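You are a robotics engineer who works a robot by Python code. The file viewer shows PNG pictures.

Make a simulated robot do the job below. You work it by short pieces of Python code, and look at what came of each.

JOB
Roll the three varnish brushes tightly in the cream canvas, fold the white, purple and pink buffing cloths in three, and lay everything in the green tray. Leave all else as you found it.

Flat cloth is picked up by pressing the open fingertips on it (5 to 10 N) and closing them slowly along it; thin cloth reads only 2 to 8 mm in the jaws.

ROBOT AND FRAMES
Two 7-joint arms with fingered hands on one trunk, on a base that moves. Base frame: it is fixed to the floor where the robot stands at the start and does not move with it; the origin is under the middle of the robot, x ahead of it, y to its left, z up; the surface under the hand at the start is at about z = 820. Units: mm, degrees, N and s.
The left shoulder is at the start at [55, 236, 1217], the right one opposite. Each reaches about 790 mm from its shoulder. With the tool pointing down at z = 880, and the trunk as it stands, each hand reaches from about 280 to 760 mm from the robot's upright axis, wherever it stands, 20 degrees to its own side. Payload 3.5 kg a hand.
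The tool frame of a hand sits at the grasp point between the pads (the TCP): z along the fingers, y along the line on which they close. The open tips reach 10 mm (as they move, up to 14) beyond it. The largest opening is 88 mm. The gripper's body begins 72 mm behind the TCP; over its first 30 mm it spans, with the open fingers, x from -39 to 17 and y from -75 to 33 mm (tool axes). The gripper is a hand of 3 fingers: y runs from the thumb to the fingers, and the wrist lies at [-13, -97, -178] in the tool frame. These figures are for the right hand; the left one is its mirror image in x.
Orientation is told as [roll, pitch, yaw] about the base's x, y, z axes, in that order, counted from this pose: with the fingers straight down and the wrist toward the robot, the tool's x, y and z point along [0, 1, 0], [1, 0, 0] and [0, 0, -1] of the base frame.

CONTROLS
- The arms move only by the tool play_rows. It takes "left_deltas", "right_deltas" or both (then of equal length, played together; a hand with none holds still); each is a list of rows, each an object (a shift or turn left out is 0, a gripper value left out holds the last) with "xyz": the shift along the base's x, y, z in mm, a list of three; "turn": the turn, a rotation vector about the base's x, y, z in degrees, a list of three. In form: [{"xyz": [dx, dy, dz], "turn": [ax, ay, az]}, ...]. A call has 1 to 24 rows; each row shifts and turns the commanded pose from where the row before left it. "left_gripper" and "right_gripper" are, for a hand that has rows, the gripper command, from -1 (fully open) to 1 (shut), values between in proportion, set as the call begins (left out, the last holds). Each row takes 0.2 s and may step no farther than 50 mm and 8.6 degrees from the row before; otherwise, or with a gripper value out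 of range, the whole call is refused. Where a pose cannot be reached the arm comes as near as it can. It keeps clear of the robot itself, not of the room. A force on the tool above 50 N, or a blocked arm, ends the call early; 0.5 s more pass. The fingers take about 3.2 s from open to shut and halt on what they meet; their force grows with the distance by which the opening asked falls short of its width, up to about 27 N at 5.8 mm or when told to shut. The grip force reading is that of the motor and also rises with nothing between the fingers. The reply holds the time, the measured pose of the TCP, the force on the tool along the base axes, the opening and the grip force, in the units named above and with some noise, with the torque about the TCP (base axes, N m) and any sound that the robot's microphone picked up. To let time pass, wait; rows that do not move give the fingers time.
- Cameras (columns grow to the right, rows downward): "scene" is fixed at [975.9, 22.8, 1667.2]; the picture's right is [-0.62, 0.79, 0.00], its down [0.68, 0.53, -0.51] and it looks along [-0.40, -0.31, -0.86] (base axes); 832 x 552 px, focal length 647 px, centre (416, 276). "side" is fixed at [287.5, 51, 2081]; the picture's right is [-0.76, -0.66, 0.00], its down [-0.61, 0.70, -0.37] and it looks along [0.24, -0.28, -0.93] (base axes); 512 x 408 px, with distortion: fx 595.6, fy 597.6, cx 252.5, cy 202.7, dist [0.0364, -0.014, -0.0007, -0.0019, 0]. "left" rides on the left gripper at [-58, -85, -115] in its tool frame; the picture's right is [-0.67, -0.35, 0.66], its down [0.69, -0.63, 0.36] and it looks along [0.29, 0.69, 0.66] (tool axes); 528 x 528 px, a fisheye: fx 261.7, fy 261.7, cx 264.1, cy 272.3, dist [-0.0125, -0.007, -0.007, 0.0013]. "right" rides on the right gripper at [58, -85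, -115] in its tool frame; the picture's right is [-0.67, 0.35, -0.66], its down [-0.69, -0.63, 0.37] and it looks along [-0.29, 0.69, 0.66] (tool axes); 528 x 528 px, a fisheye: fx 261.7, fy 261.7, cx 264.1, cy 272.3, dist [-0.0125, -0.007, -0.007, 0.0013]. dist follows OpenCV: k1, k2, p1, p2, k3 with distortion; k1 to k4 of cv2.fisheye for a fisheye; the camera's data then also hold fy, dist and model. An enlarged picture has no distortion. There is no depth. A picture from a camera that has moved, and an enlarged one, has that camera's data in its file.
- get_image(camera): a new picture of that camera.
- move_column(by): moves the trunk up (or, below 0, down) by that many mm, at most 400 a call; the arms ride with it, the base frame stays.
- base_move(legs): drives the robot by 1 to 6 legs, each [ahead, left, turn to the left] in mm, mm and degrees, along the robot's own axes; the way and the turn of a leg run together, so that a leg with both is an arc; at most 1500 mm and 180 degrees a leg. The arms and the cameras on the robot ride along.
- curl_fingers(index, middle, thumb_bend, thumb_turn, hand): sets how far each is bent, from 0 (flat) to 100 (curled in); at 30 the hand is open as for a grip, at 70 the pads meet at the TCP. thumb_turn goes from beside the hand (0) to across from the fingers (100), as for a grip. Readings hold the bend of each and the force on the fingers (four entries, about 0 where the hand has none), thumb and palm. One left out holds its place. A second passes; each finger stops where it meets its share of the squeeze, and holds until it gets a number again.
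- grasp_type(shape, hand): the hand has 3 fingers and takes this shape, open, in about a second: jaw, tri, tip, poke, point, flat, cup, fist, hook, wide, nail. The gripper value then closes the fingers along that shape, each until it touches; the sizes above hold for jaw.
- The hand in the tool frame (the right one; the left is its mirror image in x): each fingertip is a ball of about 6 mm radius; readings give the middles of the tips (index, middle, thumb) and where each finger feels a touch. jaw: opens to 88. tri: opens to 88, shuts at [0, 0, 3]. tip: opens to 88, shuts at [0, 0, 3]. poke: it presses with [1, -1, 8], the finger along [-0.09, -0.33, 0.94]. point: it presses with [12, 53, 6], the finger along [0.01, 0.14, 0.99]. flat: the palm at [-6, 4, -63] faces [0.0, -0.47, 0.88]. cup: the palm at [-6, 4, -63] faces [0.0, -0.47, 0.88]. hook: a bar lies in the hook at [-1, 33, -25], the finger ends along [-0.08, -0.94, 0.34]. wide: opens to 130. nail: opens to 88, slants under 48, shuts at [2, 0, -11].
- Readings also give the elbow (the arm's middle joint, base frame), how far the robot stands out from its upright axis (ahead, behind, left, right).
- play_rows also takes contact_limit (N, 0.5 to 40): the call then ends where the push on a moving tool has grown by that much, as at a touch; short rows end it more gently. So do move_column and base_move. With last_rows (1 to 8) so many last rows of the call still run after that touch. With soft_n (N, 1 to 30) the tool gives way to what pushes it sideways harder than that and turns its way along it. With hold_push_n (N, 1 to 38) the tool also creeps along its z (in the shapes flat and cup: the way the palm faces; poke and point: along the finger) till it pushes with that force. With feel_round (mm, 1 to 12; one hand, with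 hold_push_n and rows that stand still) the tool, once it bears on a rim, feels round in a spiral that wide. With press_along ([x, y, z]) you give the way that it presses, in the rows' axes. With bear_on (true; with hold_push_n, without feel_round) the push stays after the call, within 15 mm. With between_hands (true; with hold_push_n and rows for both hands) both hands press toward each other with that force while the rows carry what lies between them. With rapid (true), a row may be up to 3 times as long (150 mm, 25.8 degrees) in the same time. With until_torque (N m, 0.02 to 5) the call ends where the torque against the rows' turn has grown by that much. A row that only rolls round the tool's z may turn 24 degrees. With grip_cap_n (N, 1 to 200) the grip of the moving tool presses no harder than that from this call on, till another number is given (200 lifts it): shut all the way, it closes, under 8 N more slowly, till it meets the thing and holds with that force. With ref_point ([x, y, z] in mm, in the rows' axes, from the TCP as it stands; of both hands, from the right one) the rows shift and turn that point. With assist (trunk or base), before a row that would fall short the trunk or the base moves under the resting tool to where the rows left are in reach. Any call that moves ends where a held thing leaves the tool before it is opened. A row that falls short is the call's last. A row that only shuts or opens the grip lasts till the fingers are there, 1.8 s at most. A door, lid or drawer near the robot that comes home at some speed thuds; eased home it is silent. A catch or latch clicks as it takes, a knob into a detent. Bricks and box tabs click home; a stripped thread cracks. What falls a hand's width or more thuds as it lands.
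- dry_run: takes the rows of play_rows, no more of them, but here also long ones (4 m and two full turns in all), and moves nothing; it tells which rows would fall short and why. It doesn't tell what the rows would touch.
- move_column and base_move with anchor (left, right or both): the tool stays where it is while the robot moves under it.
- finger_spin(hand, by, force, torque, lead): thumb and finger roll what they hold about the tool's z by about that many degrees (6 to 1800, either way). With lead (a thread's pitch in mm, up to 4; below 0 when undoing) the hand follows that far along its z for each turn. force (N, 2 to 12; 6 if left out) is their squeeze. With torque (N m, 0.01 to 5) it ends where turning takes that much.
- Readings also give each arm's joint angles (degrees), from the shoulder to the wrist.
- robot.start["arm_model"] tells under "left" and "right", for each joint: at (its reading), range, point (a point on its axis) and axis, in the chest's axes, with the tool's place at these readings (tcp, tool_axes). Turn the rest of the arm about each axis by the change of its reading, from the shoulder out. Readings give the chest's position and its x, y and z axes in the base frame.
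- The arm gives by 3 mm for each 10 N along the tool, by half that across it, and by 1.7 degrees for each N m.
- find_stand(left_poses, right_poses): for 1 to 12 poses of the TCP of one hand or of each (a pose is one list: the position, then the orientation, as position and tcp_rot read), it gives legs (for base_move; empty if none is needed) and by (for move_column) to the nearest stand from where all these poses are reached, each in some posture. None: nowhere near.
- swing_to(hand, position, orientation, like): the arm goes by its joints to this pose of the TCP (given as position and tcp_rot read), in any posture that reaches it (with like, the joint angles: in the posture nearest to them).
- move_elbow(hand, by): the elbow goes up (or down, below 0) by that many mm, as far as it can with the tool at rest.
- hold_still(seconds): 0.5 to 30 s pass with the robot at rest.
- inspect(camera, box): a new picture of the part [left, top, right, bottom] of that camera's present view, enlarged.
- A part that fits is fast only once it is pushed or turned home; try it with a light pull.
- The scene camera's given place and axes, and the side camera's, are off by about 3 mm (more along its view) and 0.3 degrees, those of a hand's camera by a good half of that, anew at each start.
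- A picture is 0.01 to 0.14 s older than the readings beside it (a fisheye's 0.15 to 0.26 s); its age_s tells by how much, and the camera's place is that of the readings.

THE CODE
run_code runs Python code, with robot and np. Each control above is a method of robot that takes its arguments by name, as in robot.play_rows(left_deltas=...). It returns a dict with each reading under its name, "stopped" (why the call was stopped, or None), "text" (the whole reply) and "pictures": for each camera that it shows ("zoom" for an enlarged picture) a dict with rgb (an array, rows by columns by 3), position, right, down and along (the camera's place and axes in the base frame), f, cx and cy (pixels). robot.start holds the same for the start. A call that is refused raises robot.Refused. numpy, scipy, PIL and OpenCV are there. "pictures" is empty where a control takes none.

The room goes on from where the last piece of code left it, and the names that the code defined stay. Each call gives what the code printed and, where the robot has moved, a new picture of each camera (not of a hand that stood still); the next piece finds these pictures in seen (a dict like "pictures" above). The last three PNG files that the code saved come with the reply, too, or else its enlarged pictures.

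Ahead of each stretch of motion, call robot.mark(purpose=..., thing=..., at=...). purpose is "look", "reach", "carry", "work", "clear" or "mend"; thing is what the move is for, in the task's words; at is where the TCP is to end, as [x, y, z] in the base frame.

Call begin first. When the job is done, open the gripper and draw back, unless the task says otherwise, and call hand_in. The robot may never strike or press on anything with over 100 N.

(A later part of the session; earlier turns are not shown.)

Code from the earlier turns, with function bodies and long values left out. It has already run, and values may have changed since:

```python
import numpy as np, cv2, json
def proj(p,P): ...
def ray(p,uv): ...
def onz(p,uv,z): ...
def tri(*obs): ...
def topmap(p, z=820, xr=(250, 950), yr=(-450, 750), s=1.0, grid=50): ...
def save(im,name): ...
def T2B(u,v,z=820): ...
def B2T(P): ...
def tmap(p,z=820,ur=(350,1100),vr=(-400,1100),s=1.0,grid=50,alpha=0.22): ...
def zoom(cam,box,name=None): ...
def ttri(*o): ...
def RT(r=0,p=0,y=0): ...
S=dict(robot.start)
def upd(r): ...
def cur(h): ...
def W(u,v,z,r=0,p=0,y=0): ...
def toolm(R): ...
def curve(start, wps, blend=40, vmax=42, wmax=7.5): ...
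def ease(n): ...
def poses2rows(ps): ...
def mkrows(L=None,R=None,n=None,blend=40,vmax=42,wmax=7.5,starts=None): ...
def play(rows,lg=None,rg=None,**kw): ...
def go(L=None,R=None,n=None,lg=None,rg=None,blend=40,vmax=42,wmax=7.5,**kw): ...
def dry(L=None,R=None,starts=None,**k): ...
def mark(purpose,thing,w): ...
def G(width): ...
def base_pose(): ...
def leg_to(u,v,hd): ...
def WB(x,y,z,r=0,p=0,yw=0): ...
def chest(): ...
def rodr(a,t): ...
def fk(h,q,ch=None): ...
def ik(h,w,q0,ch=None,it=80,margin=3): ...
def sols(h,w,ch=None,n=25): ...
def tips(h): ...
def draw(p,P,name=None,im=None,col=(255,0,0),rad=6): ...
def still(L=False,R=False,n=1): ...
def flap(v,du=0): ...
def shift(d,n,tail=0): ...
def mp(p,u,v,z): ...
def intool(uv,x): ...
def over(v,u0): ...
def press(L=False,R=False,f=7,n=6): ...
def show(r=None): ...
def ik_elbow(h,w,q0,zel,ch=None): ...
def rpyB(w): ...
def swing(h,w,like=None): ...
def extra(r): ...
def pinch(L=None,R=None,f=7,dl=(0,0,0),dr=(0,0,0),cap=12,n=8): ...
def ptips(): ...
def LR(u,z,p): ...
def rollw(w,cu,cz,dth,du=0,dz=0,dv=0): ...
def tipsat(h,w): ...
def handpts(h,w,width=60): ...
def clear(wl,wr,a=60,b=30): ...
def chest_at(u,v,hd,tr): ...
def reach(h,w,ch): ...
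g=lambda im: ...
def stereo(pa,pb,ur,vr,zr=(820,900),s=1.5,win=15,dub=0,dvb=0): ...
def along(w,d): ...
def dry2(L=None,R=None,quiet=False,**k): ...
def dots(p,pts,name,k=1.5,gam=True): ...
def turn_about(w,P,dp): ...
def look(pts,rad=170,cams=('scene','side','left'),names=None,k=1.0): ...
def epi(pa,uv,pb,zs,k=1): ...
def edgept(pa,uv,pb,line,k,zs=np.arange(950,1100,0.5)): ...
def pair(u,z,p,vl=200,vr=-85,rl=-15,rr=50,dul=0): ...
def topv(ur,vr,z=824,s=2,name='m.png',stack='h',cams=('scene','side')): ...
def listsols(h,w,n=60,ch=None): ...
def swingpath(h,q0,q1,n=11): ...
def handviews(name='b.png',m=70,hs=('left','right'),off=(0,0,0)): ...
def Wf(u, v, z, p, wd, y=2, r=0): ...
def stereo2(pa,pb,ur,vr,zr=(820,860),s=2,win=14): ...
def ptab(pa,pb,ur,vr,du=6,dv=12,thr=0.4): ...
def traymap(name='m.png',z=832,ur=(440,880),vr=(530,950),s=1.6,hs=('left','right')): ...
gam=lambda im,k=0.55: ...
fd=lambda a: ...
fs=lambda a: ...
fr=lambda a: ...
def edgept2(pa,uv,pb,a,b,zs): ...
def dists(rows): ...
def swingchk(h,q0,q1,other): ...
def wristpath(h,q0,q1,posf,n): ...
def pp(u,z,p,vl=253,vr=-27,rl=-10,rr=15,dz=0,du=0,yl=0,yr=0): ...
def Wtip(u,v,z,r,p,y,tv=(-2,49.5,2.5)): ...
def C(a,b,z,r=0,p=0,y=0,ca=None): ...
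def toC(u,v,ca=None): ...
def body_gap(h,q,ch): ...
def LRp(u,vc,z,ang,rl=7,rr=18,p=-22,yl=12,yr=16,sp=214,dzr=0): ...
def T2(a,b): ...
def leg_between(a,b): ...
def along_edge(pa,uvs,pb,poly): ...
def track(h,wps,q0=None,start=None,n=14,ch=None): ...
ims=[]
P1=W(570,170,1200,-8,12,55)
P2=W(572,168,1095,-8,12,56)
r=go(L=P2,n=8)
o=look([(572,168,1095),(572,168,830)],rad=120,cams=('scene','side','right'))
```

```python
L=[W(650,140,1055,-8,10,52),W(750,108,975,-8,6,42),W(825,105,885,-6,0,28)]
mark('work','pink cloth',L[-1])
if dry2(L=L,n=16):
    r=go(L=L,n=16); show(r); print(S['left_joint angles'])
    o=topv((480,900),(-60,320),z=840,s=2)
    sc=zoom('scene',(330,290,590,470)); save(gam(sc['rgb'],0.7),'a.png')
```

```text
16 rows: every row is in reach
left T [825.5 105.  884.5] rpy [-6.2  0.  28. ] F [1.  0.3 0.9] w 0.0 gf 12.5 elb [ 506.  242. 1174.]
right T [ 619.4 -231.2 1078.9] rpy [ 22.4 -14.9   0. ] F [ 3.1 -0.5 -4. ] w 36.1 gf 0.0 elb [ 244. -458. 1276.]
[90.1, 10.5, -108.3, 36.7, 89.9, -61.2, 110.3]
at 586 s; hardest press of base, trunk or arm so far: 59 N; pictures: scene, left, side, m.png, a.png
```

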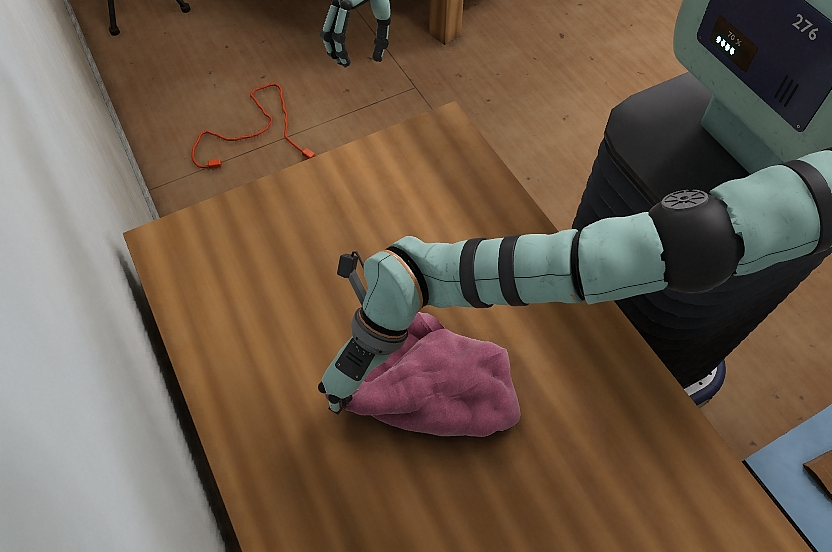

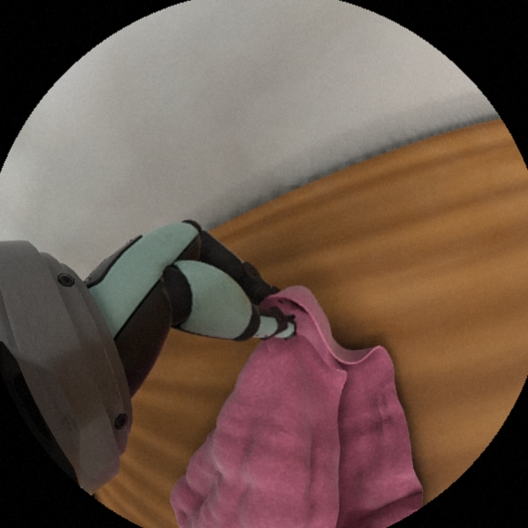

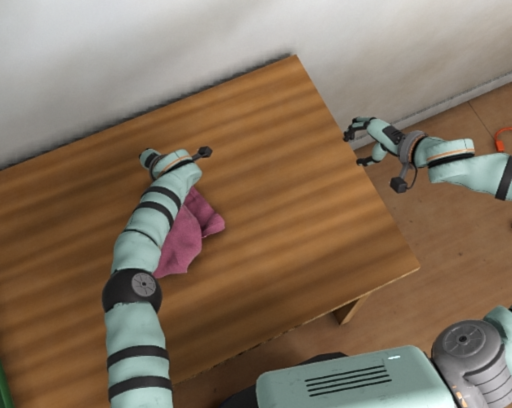

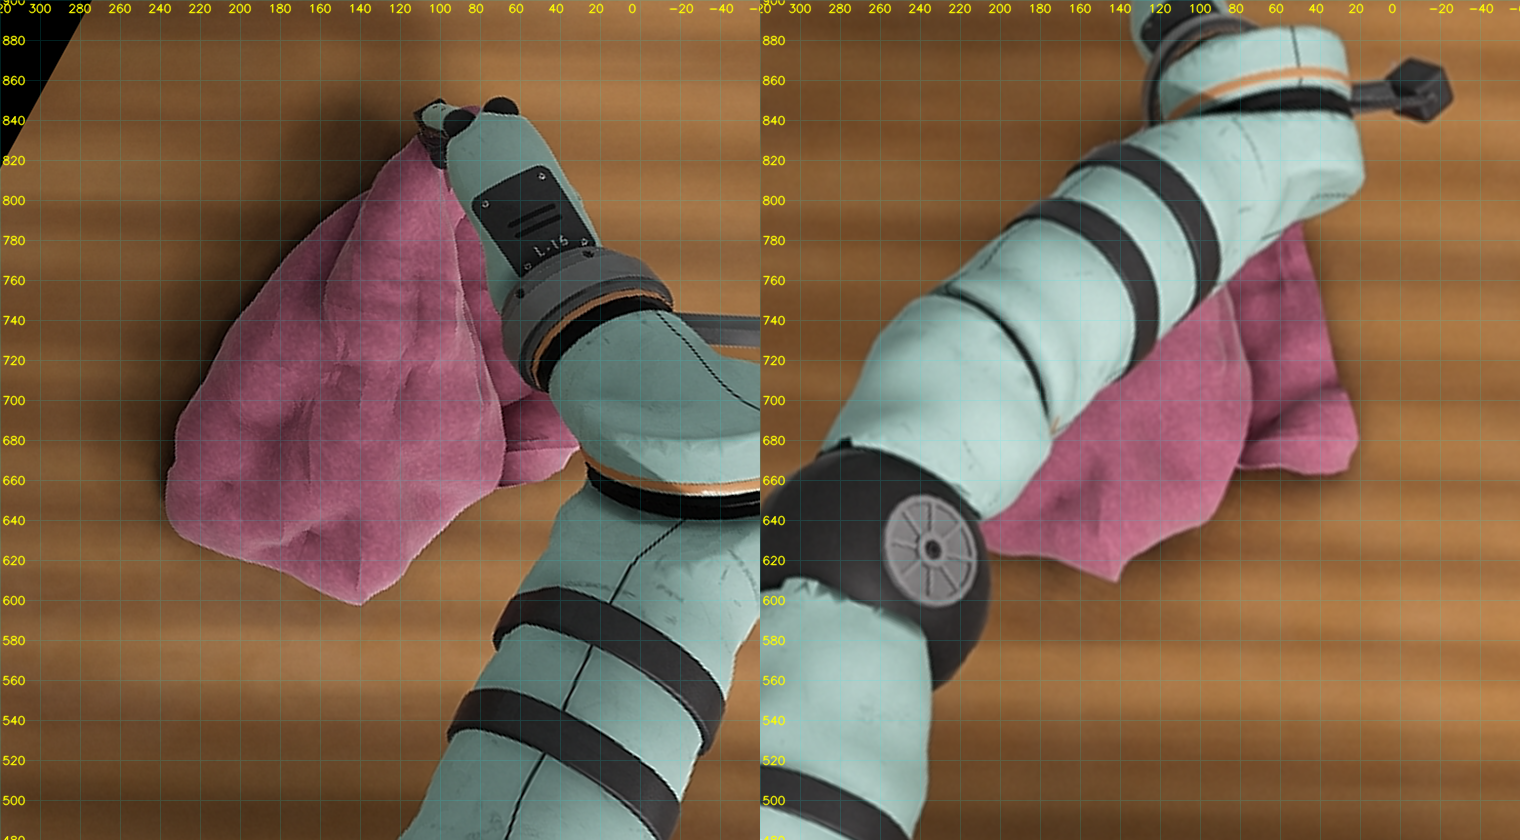

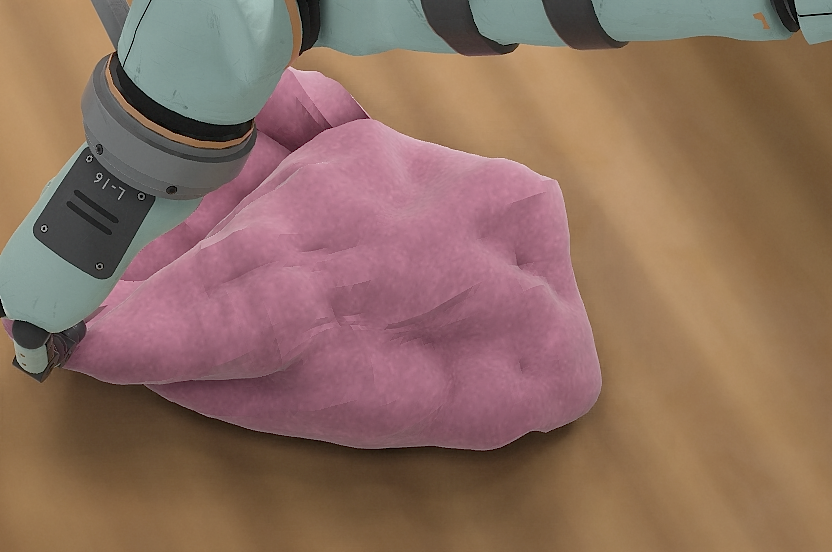

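```python
sd=zoom('side',(170,185,245,260)); save(cv2.resize(gam(sd['rgb'],0.7),None,fx=1.6,fy=1.6,interpolation=cv2.INTER_CUBIC),'b.png')
sc=zoom('scene',(385,295,475,360)); save(gam(sc['rgb'],0.7),'a.png')
pr=robot.get_image(camera='right')['pictures']['right']; c=proj(pr,T2B(690,60,840)); print(c)
zr=zoom('right',(max(0,c[0]-65),c[1]-65,c[0]+65,c[1]+65)); zl=zoom('left',(300,390,440,528))
save(np.hstack([gam(zr['rgb'],0.7),gam(zl['rgb'],0.7)]),'c.png')
```

```text
[ 56.56813508 291.2448276 ]
at 586 s; hardest press of base, trunk or arm so far: 59 N; pictures: b.png, a.png, c.png
```

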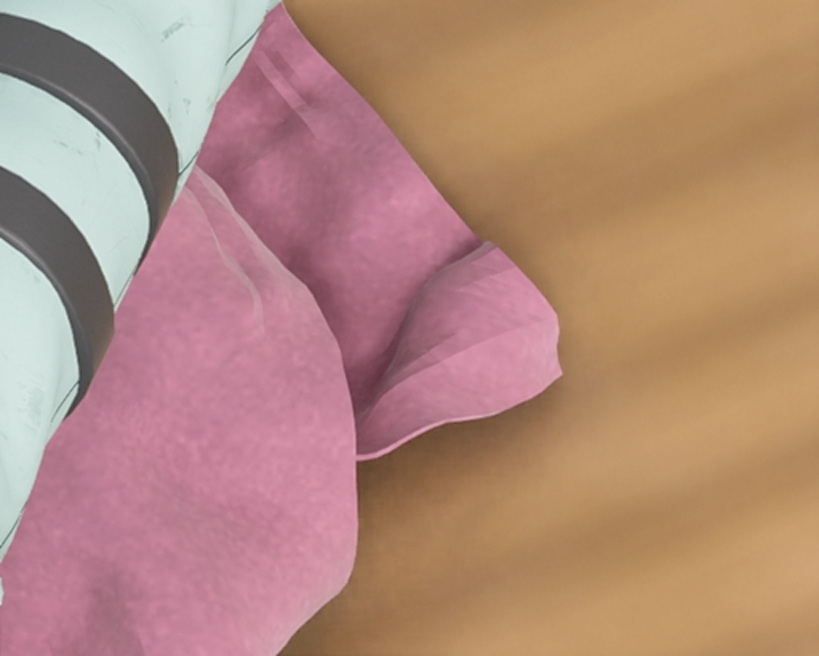

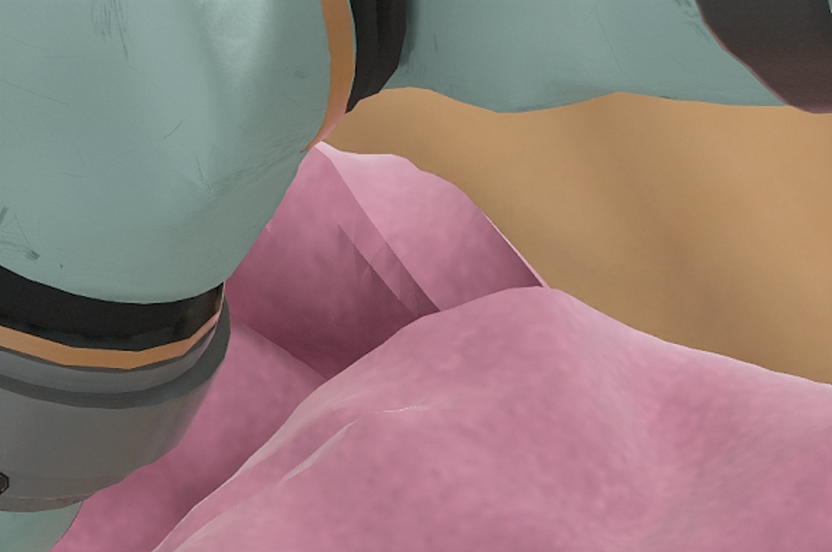

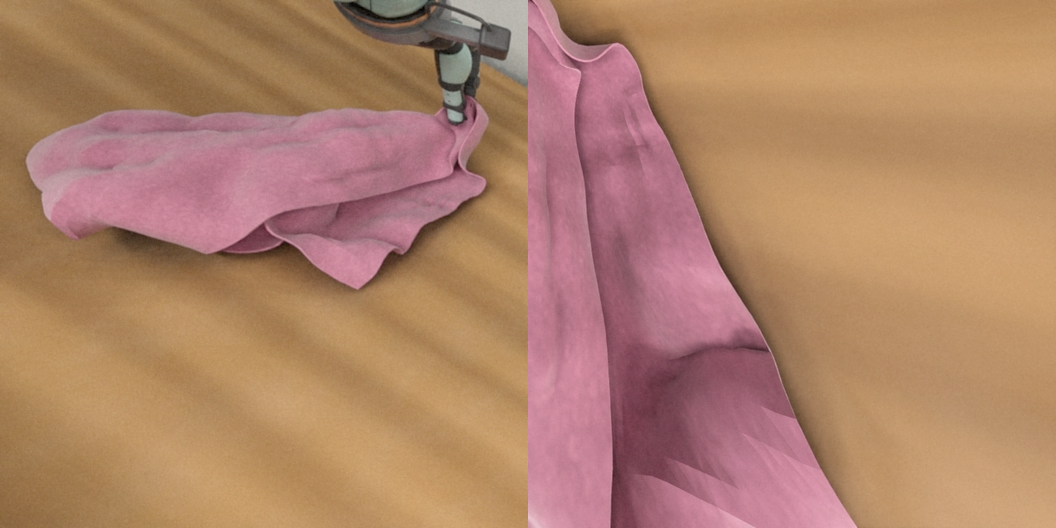

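```python
L=[W(822,170,888,-6,-2,16),W(785,245,890,-6,-4,2)]
Rp=W(640,-120,1000,10,5,-25)
for y_ in (-40,-55,-70):
    for p_ in (10,25):
        print(y_,p_,[np.round(x,1) for x in track('right',[Rp,W(690,30,900,0,p_,y_),W(690,30,838,0,p_,y_)])])
mark('work','pink cloth',L[-1])
if dry2(L,Rp,n=12):
    r=go(L,Rp,n=12); show(r)
    o=topv((480,900),(-60,320),z=835,s=2)
    pr=robot.get_image(camera='right')['pictures']['right']; c=proj(pr,T2B(710,90,840))
    zr=zoom('right',(max(0,c[0]-90),c[1]-90,c[0]+90,c[1]+90)); pl=robot.get_image(camera='left')['pictures']['left']
    save(np.hstack([gam(zr['rgb'],0.7),gam(pl['rgb'],0.7)]),'c.png')
```

```text
-40 10 [array([  71.6,   17.3,  -76.6,   66.9,   76.3, -101.4,  138.5]), np.float64(0.2), array([ 481. , -171.5, 1102.7])]
-40 25 [array([ 71.2,  18.2, -71.1,  59.3,  87.4, -95.5, 123.8]), np.float64(0.2), array([ 481.5, -176.9, 1104.5])]
-55 10 [array([  73.7,   13.7,  -77.7,   60.6,   83.4, -107.3,  153. ]), np.float64(0.2), array([ 482.7, -150.4, 1107.6])]
-55 25 [array([ 71.9,  17.5, -71.9,  58.4,  90.3, -99. , 140.2]), np.float64(0.2), array([ 482.4, -172.3, 1106.4])]
-70 10 [array([ 84.4,  10.3, -96.4,  52.7, 103.4, -99.6, 164.4]), np.float64(0.4), array([ 492.8, -118.3, 1149.1])]
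-70 25 [array([  72.6,   16.7,  -72.7,   57.1,   93.9, -102. ,  155.9]), np.float64(0.5), array([ 483.4, -166.8, 1108.5])]
12 rows: every row is in reach
left T [784.5 245.1 889.6] rpy [-5.8 -4.   2.2] F [-0.4  0.7 -1.4] w 0.0 gf 11.8 elb [ 497.  415. 1238.]
right T [ 640.  -119.1  999.6] rpy [ 10.    4.7 -25. ] F [ 2.8  0.  -0.6] w 36.1 gf 0.1 elb [ 412. -378. 1194.]
at 589 s; hardest press of base, trunk or arm so far: 59 N; pictures: scene, right, left, side, m.png, c.png
```

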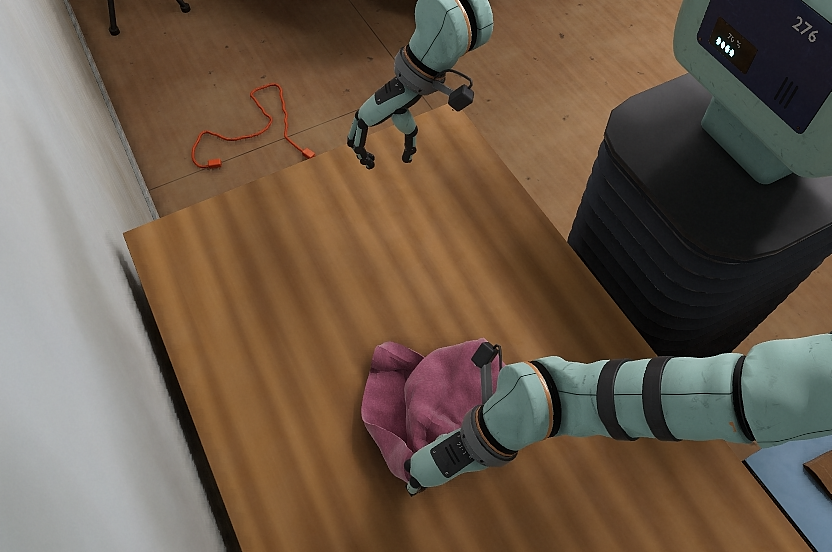

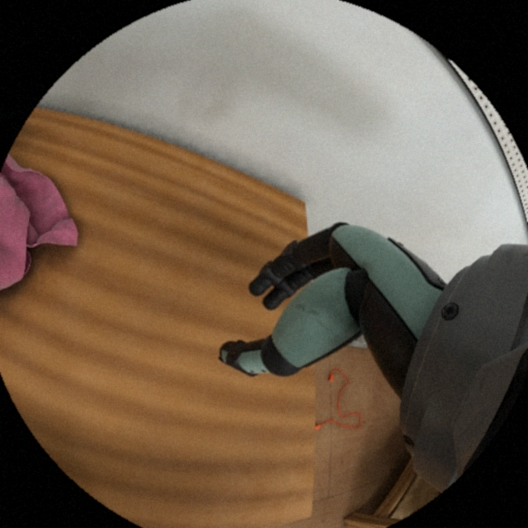

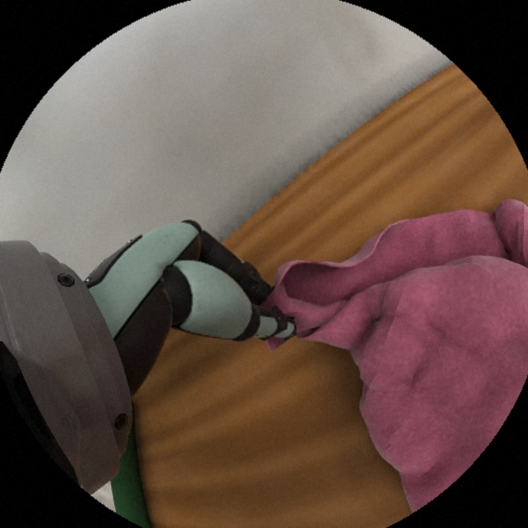

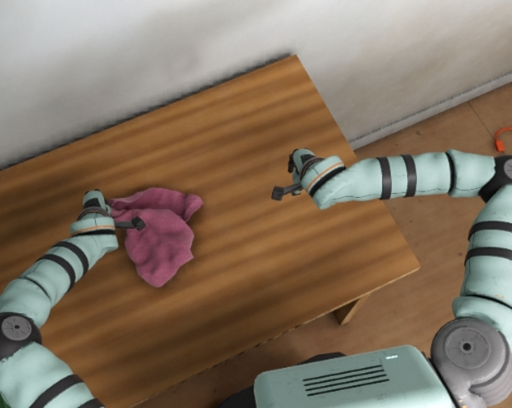

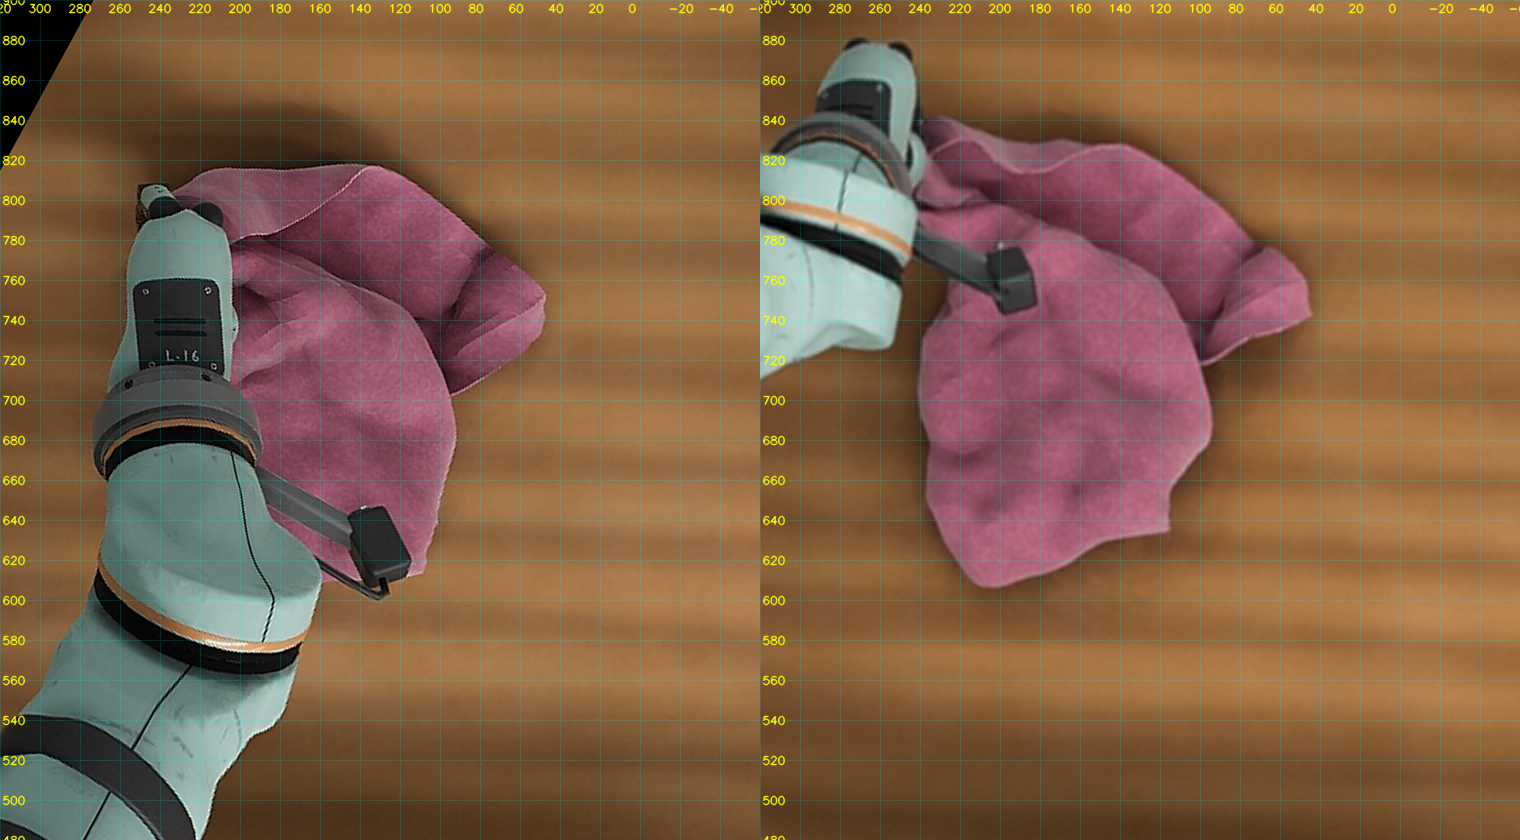

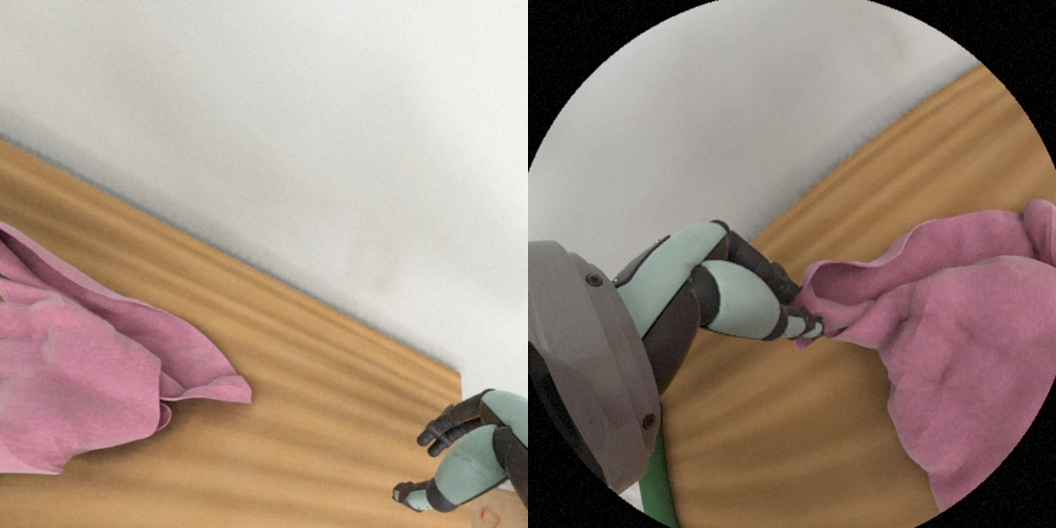

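```python
o=look([(745,58,838)],rad=42,cams=('scene','side','right'))
k=1.0
for c in ('scene','side'): save(gam(o[c]['rgb'],0.7),'k_%s.png'%c)
```

```text
at 589 s; hardest press of base, trunk or arm so far: 59 N; pictures: k_right.png, k_scene.png, k_side.png
```

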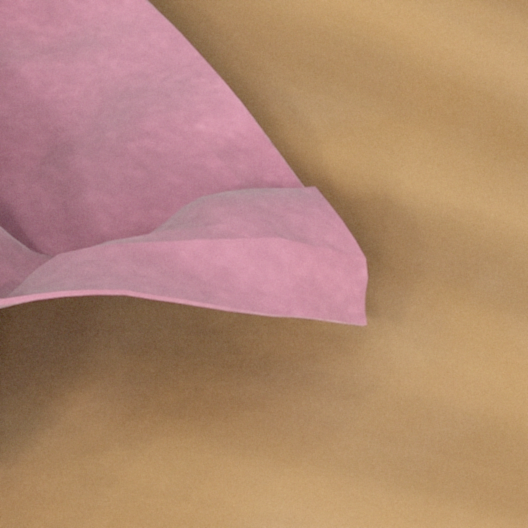

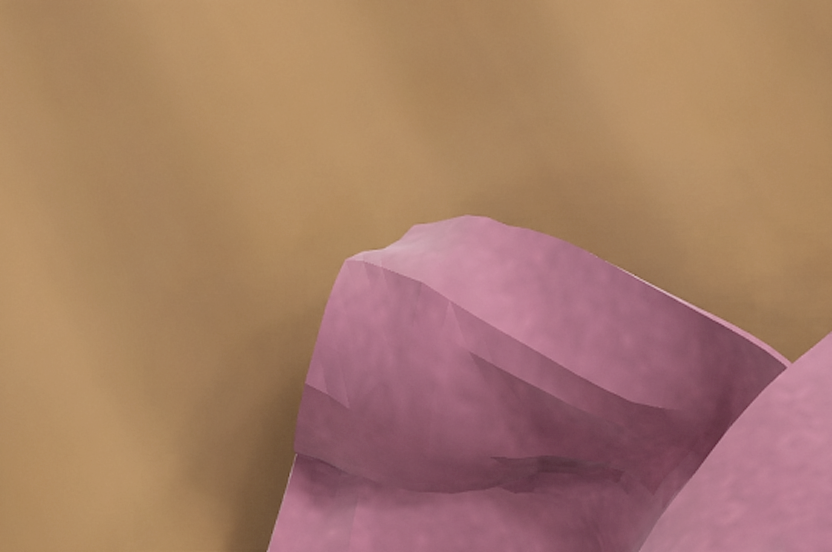

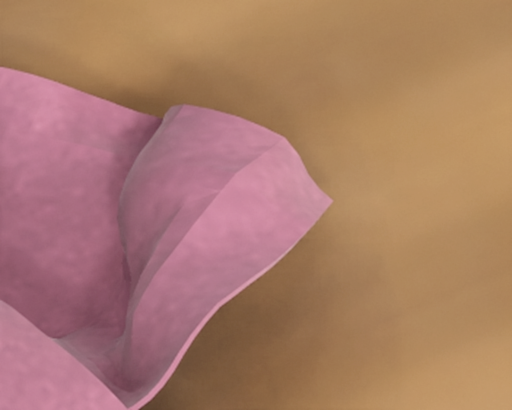

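```python
sc,sd,rc=o['scene'],o['side'],o['right']
print('tip',ttri((sd,(333,202)),(rc,(367,325))),ttri((sc,(414,226)),(rc,(367,325))))
print('ridge end',ttri((sd,(286,138)),(rc,(366,259))),ttri((sc,(346,260)),(rc,(366,259))))
print('step',ttri((sd,(178,104)),(rc,(315,186))),ttri((sc,(305,383)),(rc,(315,186))))
zs=np.arange(815,880,0.5)
along_edge(rc,[(320,320),(260,314),(180,303),(120,292),(60,293)],sc,[(414,226),(467,215),(540,232),(605,260),(700,307),(790,363)])
along_edge(rc,[(320,320),(260,314),(180,303),(120,292),(60,293)],sd,[(333,202),(300,238),(270,268),(215,310),(185,352),(150,398)])
print('crest'); along_edge(rc,[(290,238),(220,238),(140,240)],sd,[(286,138),(235,172),(185,228),(140,290)])
```

```text
tip (array([740. ,  44.4, 838.1]), [0.6, 0.6]) (array([741.6,  46.6, 832.7]), [0.6, 0.6])
ridge end (array([753.4,  48.4, 847.3]), [0.7, 0.7]) (array([754.9,  50.8, 842.2]), [0.7, 0.7])
step (array([770.5,  65.5, 846.6]), [0.7, 0.7]) (array([770. ,  66.9, 845. ]), [0.9, 0.9])
(320, 320) [736.1  52.4 840.5] 0.6
(260, 314) [730.4  60.3 847. ] 0.8
(180, 303) [724.8  70.8 853.5] 1.6
(120, 292) [721.9  78.5 857.5] 1.0
(60, 293) [717.5  85.7 859. ] 1.4
(320, 320) [735.9  52.2 841. ] 0.1
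(260, 314) [730.1  60.1 847.5] 0.0
(180, 303) [724.6  70.6 854. ] 0.1
(120, 292) [720.7  77.3 860. ] 0.2
(60, 293) [715.6  83.6 863. ] 0.4
crest
(290, 238) [749.5  61.5 852.5] 0.1
(220, 238) [744.   72.1 853. ] 0.4
(140, 240) [737.4  83.  854. ] 0.2
at 589 s; hardest press of base, trunk or arm so far: 59 N; pictures: none, as the robot has not moved
```

```python
wQ=along(W(747,59,847,14,35,-52),(0,0,-3)); pre=along(wQ,(0,0,-50))
print(reach('right',wQ,chest()),clear(cur('left'),wQ,0,32),clear(cur('left'),pre,0,32))
print(tipsat('right',wQ))
mark('reach','pink cloth',wQ)
if dry2(R=[W(720,-20,930,12,25,-45),pre,wQ],n=12):
    r=go(R=[W(720,-20,930,12,25,-45),pre],n=8,rg=G(32),grip_cap_n=12); show(r)
    zr=zoom('right',(160,250,290,380))
    P=[B2T(wQ[0])]+[list(t) for t in tipsat('right',wQ)]+[(741,45.5,835),(754,49.5,844),(770,66,846)]
    dots(zr,P,'c.png',k=1.3)
```

```text
568.1758141223424 (101.5, 7, 7) (134.5, 7, 7)
[[763.6  46.  834. ]
 [751.8  39.2 831.5]
 [734.1  74.6 861.7]]
12 rows: every row is in reach
left T [784.7 245.4 889.8] rpy [-5.9 -4.   2.2] F [ 0.2  0.5 -1.4] w 0.0 gf 12.0 elb [ 497.  415. 1239.]
right T [755.6  28.  888.4] rpy [ 13.6  35.2 -51.9] F [ 2.4  0.4 -0.8] w 32.5 gf 0.1 elb [ 489. -185. 1125.]
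at 591 s; hardest press of base, trunk or arm so far: 59 N; pictures: scene, right, side, c.png
```

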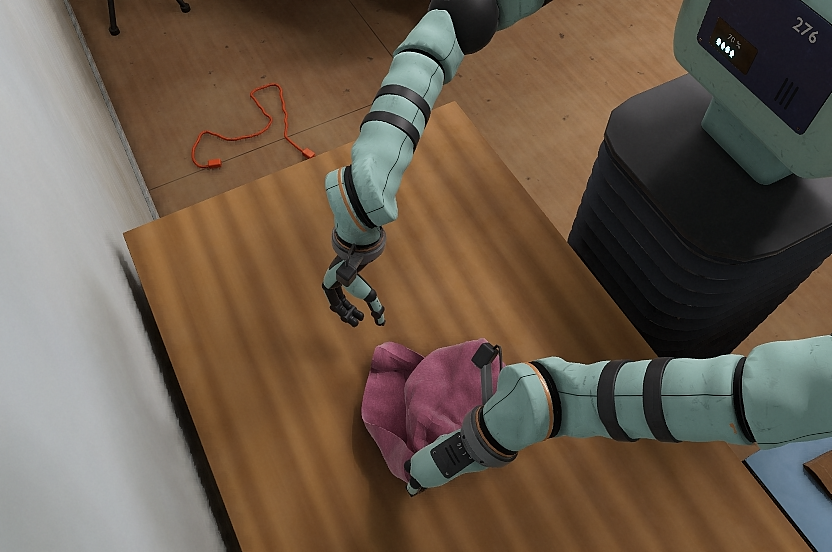

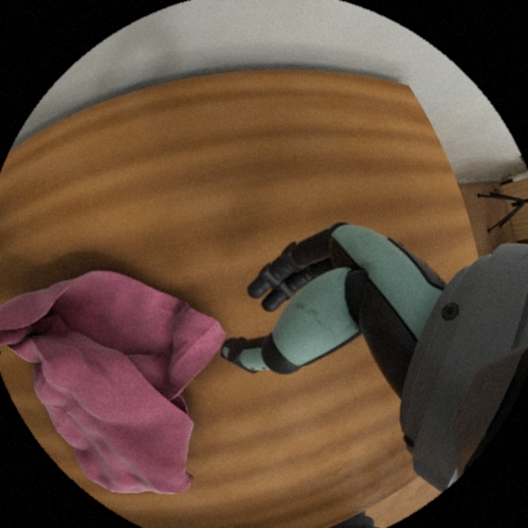

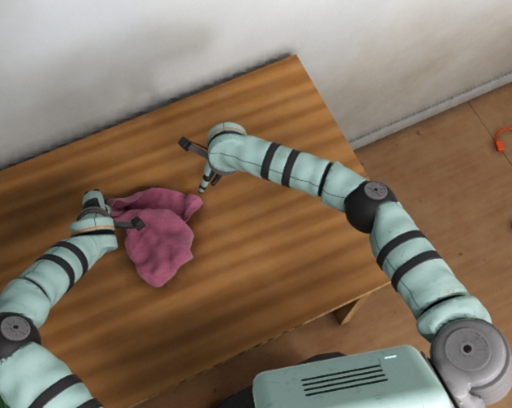

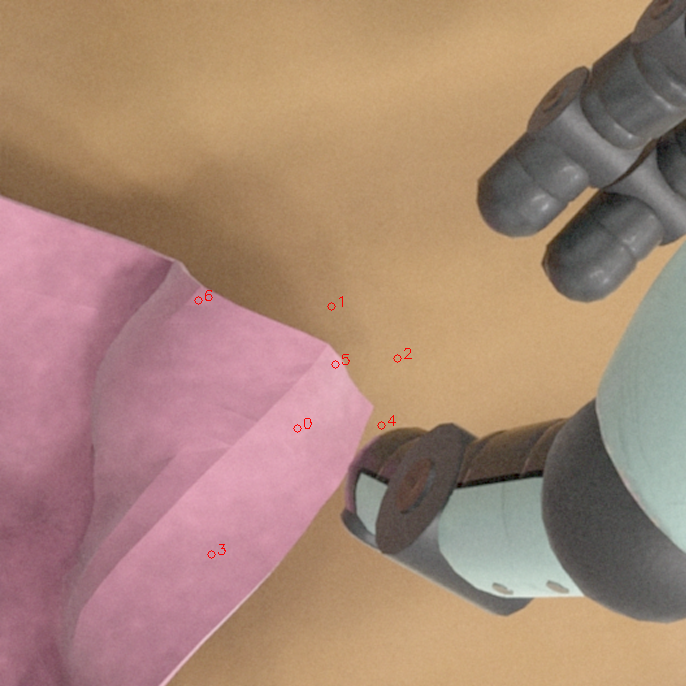

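```python
wQ2=along(wQ,(1.5,1.5,-1))
r=go(R=wQ2,n=6); show(r); ptips()
hv1=handviews(m=60,hs=('right',),name='a.png')
r=play(still(False,True,7),rg=1,grip_cap_n=12); show(r); ptips()
hv=handviews(m=60,hs=('right',))
o=look([(747,59,847)],rad=45,cams=('scene',))
```

```text
left T [784.7 245.5 889.7] rpy [-5.9 -4.   2.2] F [ 0.2  0.6 -1.4] w 0.0 gf 12.3 elb [ 497.  415. 1239.]
right T [749.7  56.8 850.1] rpy [ 14.2  34.9 -52. ] F [ 1.7 -0.2 -1.2] w 32.5 gf 0.0 elb [ 482. -153. 1108.]
left [[785.6, 240.3, 888.3], [785.1, 253.0, 884.6], [778.7, 245.6, 885.7]]
right [[764.2, 47.2, 836.4], [752.5, 39.4, 833.7], [738.7, 72.1, 860.2]]
left T [784.8 245.7 889.6] rpy [-5.9 -4.   2.2] F [ 0.1  0.6 -1.4] w 0.0 gf 12.1 elb [ 497.  415. 1239.]
right T [749.7  55.8 850.3] rpy [ 14.2  34.9 -51.9] F [ 1.5  1.2 -0.8] w 0.0 gf 2.9 elb [ 483. -155. 1108.]
left [[785.7, 240.4, 888.2], [785.1, 253.1, 884.5], [778.7, 245.7, 885.6]]
right [[756.3, 56.7, 846.1], [742.6, 52.6, 844.9], [747.9, 59.1, 850.3]]
at 597 s; hardest press of base, trunk or arm so far: 59 N; pictures: scene, right, side, a.png, b.png, k_scene.png
```

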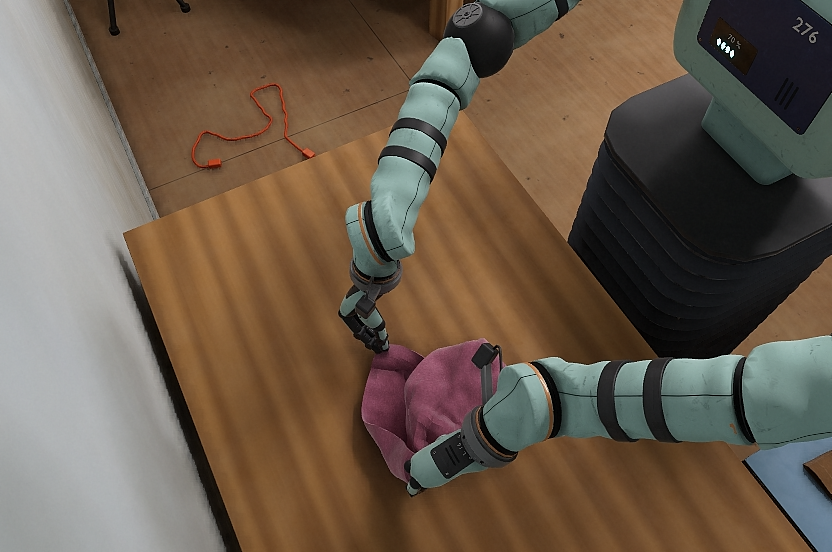

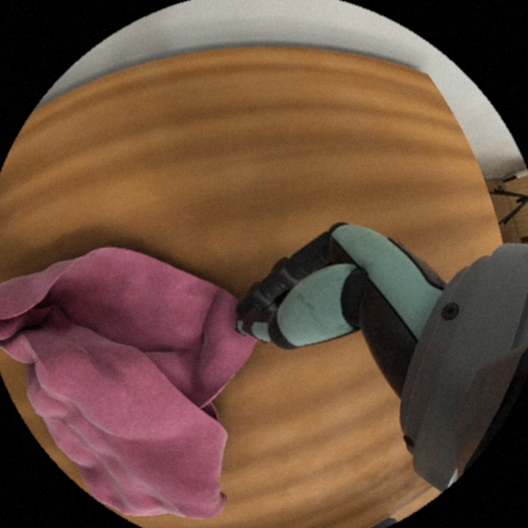

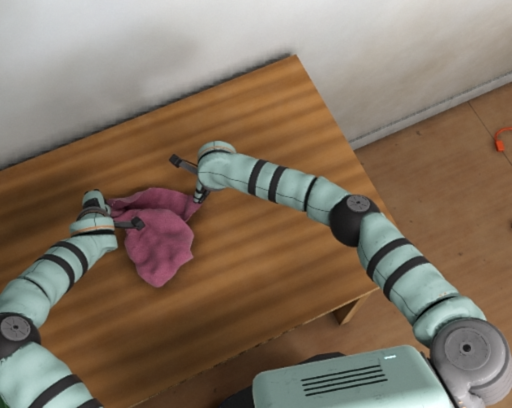

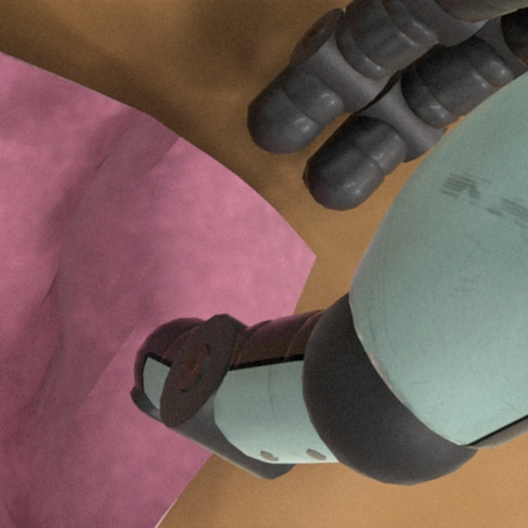

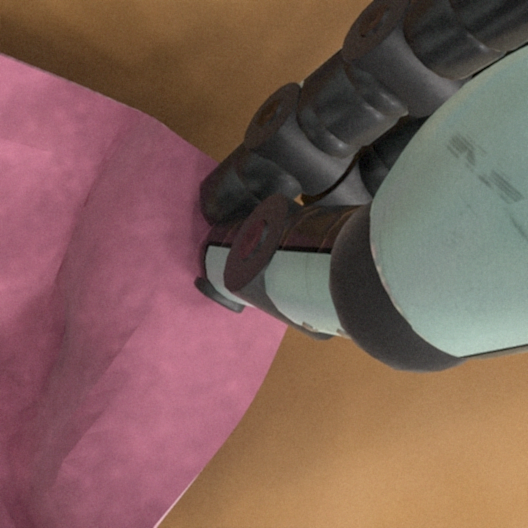

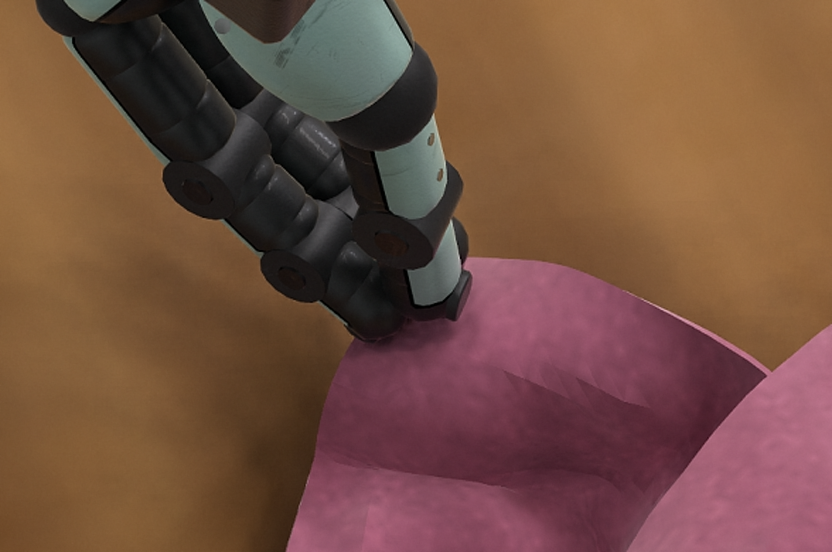

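```python
wb=along(W(752,54,852,12,38,-52),(0,0,-24))
mark('mend','pink cloth',wb)
r=go(R=wb,n=5); r=play(still(False,True,6),rg=G(52)); show(r); ptips()
o=look([(745,58,838)],rad=42,cams=('scene','side','right'))
for c in ('scene','side'): save(gam(o[c]['rgb'],0.7),'k_%s.png'%c)
```

```text
left T [784.8 245.6 889.6] rpy [-5.9 -4.   2.2] F [ 0.3  0.6 -1.3] w 0.0 gf 12.0 elb [ 497.  415. 1239.]
right T [757.2  39.6 871. ] rpy [ 11.8  38.1 -52.2] F [2.3 0.4 0.3] w 51.0 gf 0.0 elb [ 487. -154. 1120.]
left [[785.7, 240.3, 888.2], [785.2, 253.0, 884.5], [778.8, 245.6, 885.6]]
right [[775.8, 24.6, 849.6], [764.3, 17.0, 847.8], [741.4, 61.1, 889.9]]
at 600 s; hardest press of base, trunk or arm so far: 59 N; pictures: scene, right, side, k_right.png, k_scene.png, k_side.png
```

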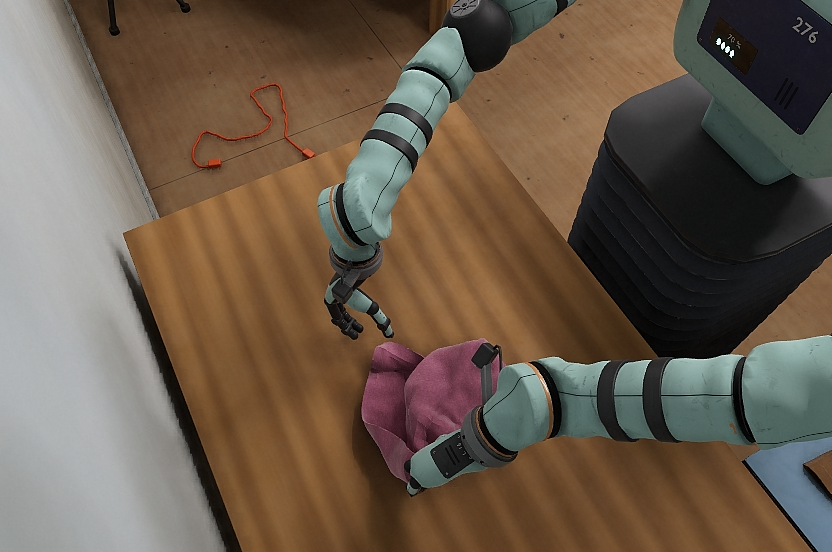

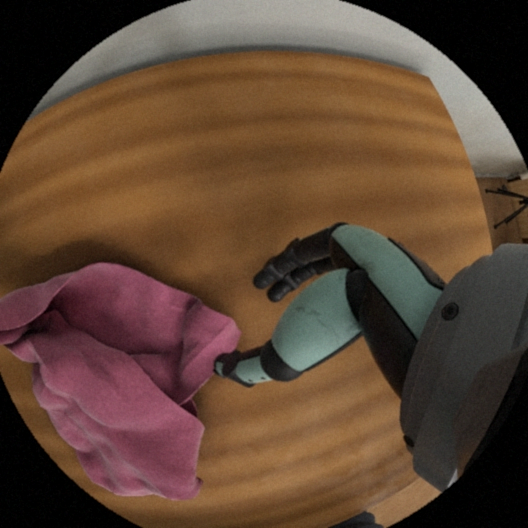

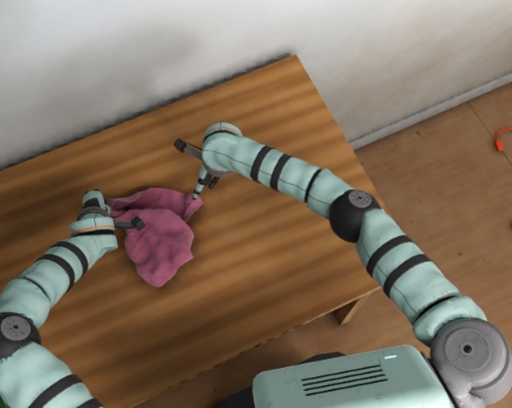

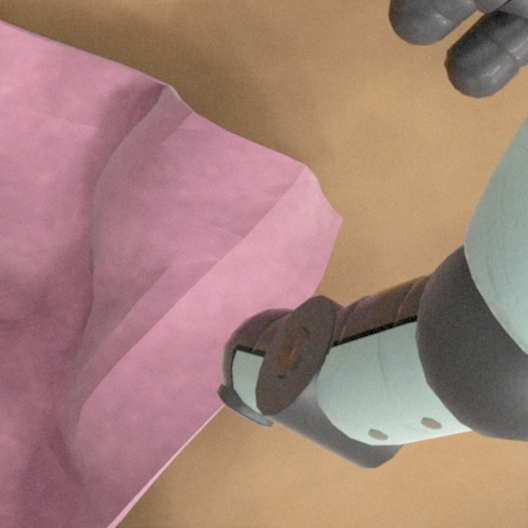

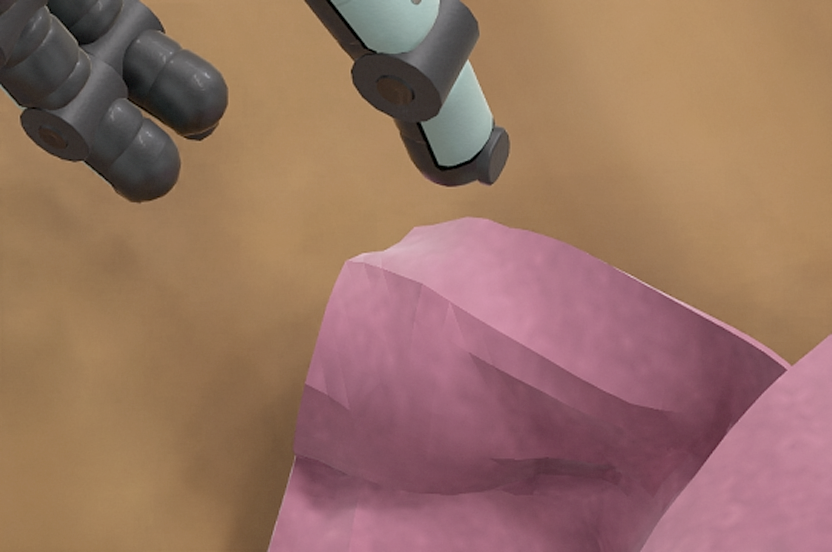

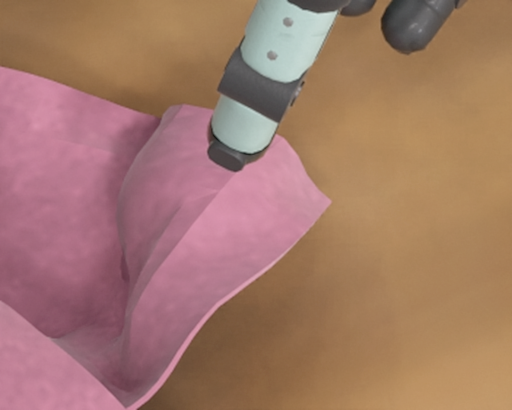

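```python
def Wfin(u,v,z,r,p,y,wd): return Wtip(u,v,z,r,p,y,tv=(-2,wd/2+6,3))
a=Wfin(765,42,830,8,38,-50,51); b=Wfin(750,61,829.5,8,38,-50,51)
print(tipsat('right',a),tipsat('right',b))
mark('mend','pink cloth',b)
if dry2(R=[a,b],n=8,blend=5):
    r=go(R=[a,b],n=9,blend=5); show(r); ptips()
    hv=handviews(m=75,hs=('right',))
    o=look([(747,59,847)],rad=45,cams=('scene',))
```

```text
[[770.4  46.3 830.3]
 [759.6  37.8 829.2]
 [734.8  81.4 870.8]] [[755.4  65.3 829.8]
 [744.6  56.8 828.7]
 [719.8 100.4 870.3]]
8 rows: every row is in reach
left T [784.8 245.8 889.6] rpy [-5.9 -4.   2.2] F [ 0.9 -0.  -0.4] w 0.0 gf 11.8 elb [ 497.  415. 1239.]
right T [736.4  79.9 851.3] rpy [  8.1  38.  -49.8] F [3.8 0.2 0.1] w 51.0 gf 0.0 elb [ 481. -107. 1119.]
left [[785.7, 240.6, 888.2], [785.2, 253.2, 884.5], [778.8, 245.8, 885.6]]
right [[755.4, 65.8, 829.6], [744.6, 57.3, 828.5], [719.6, 100.8, 870.2]]
at 603 s; hardest press of base, trunk or arm so far: 59 N; pictures: scene, right, side, b.png, k_scene.png
```

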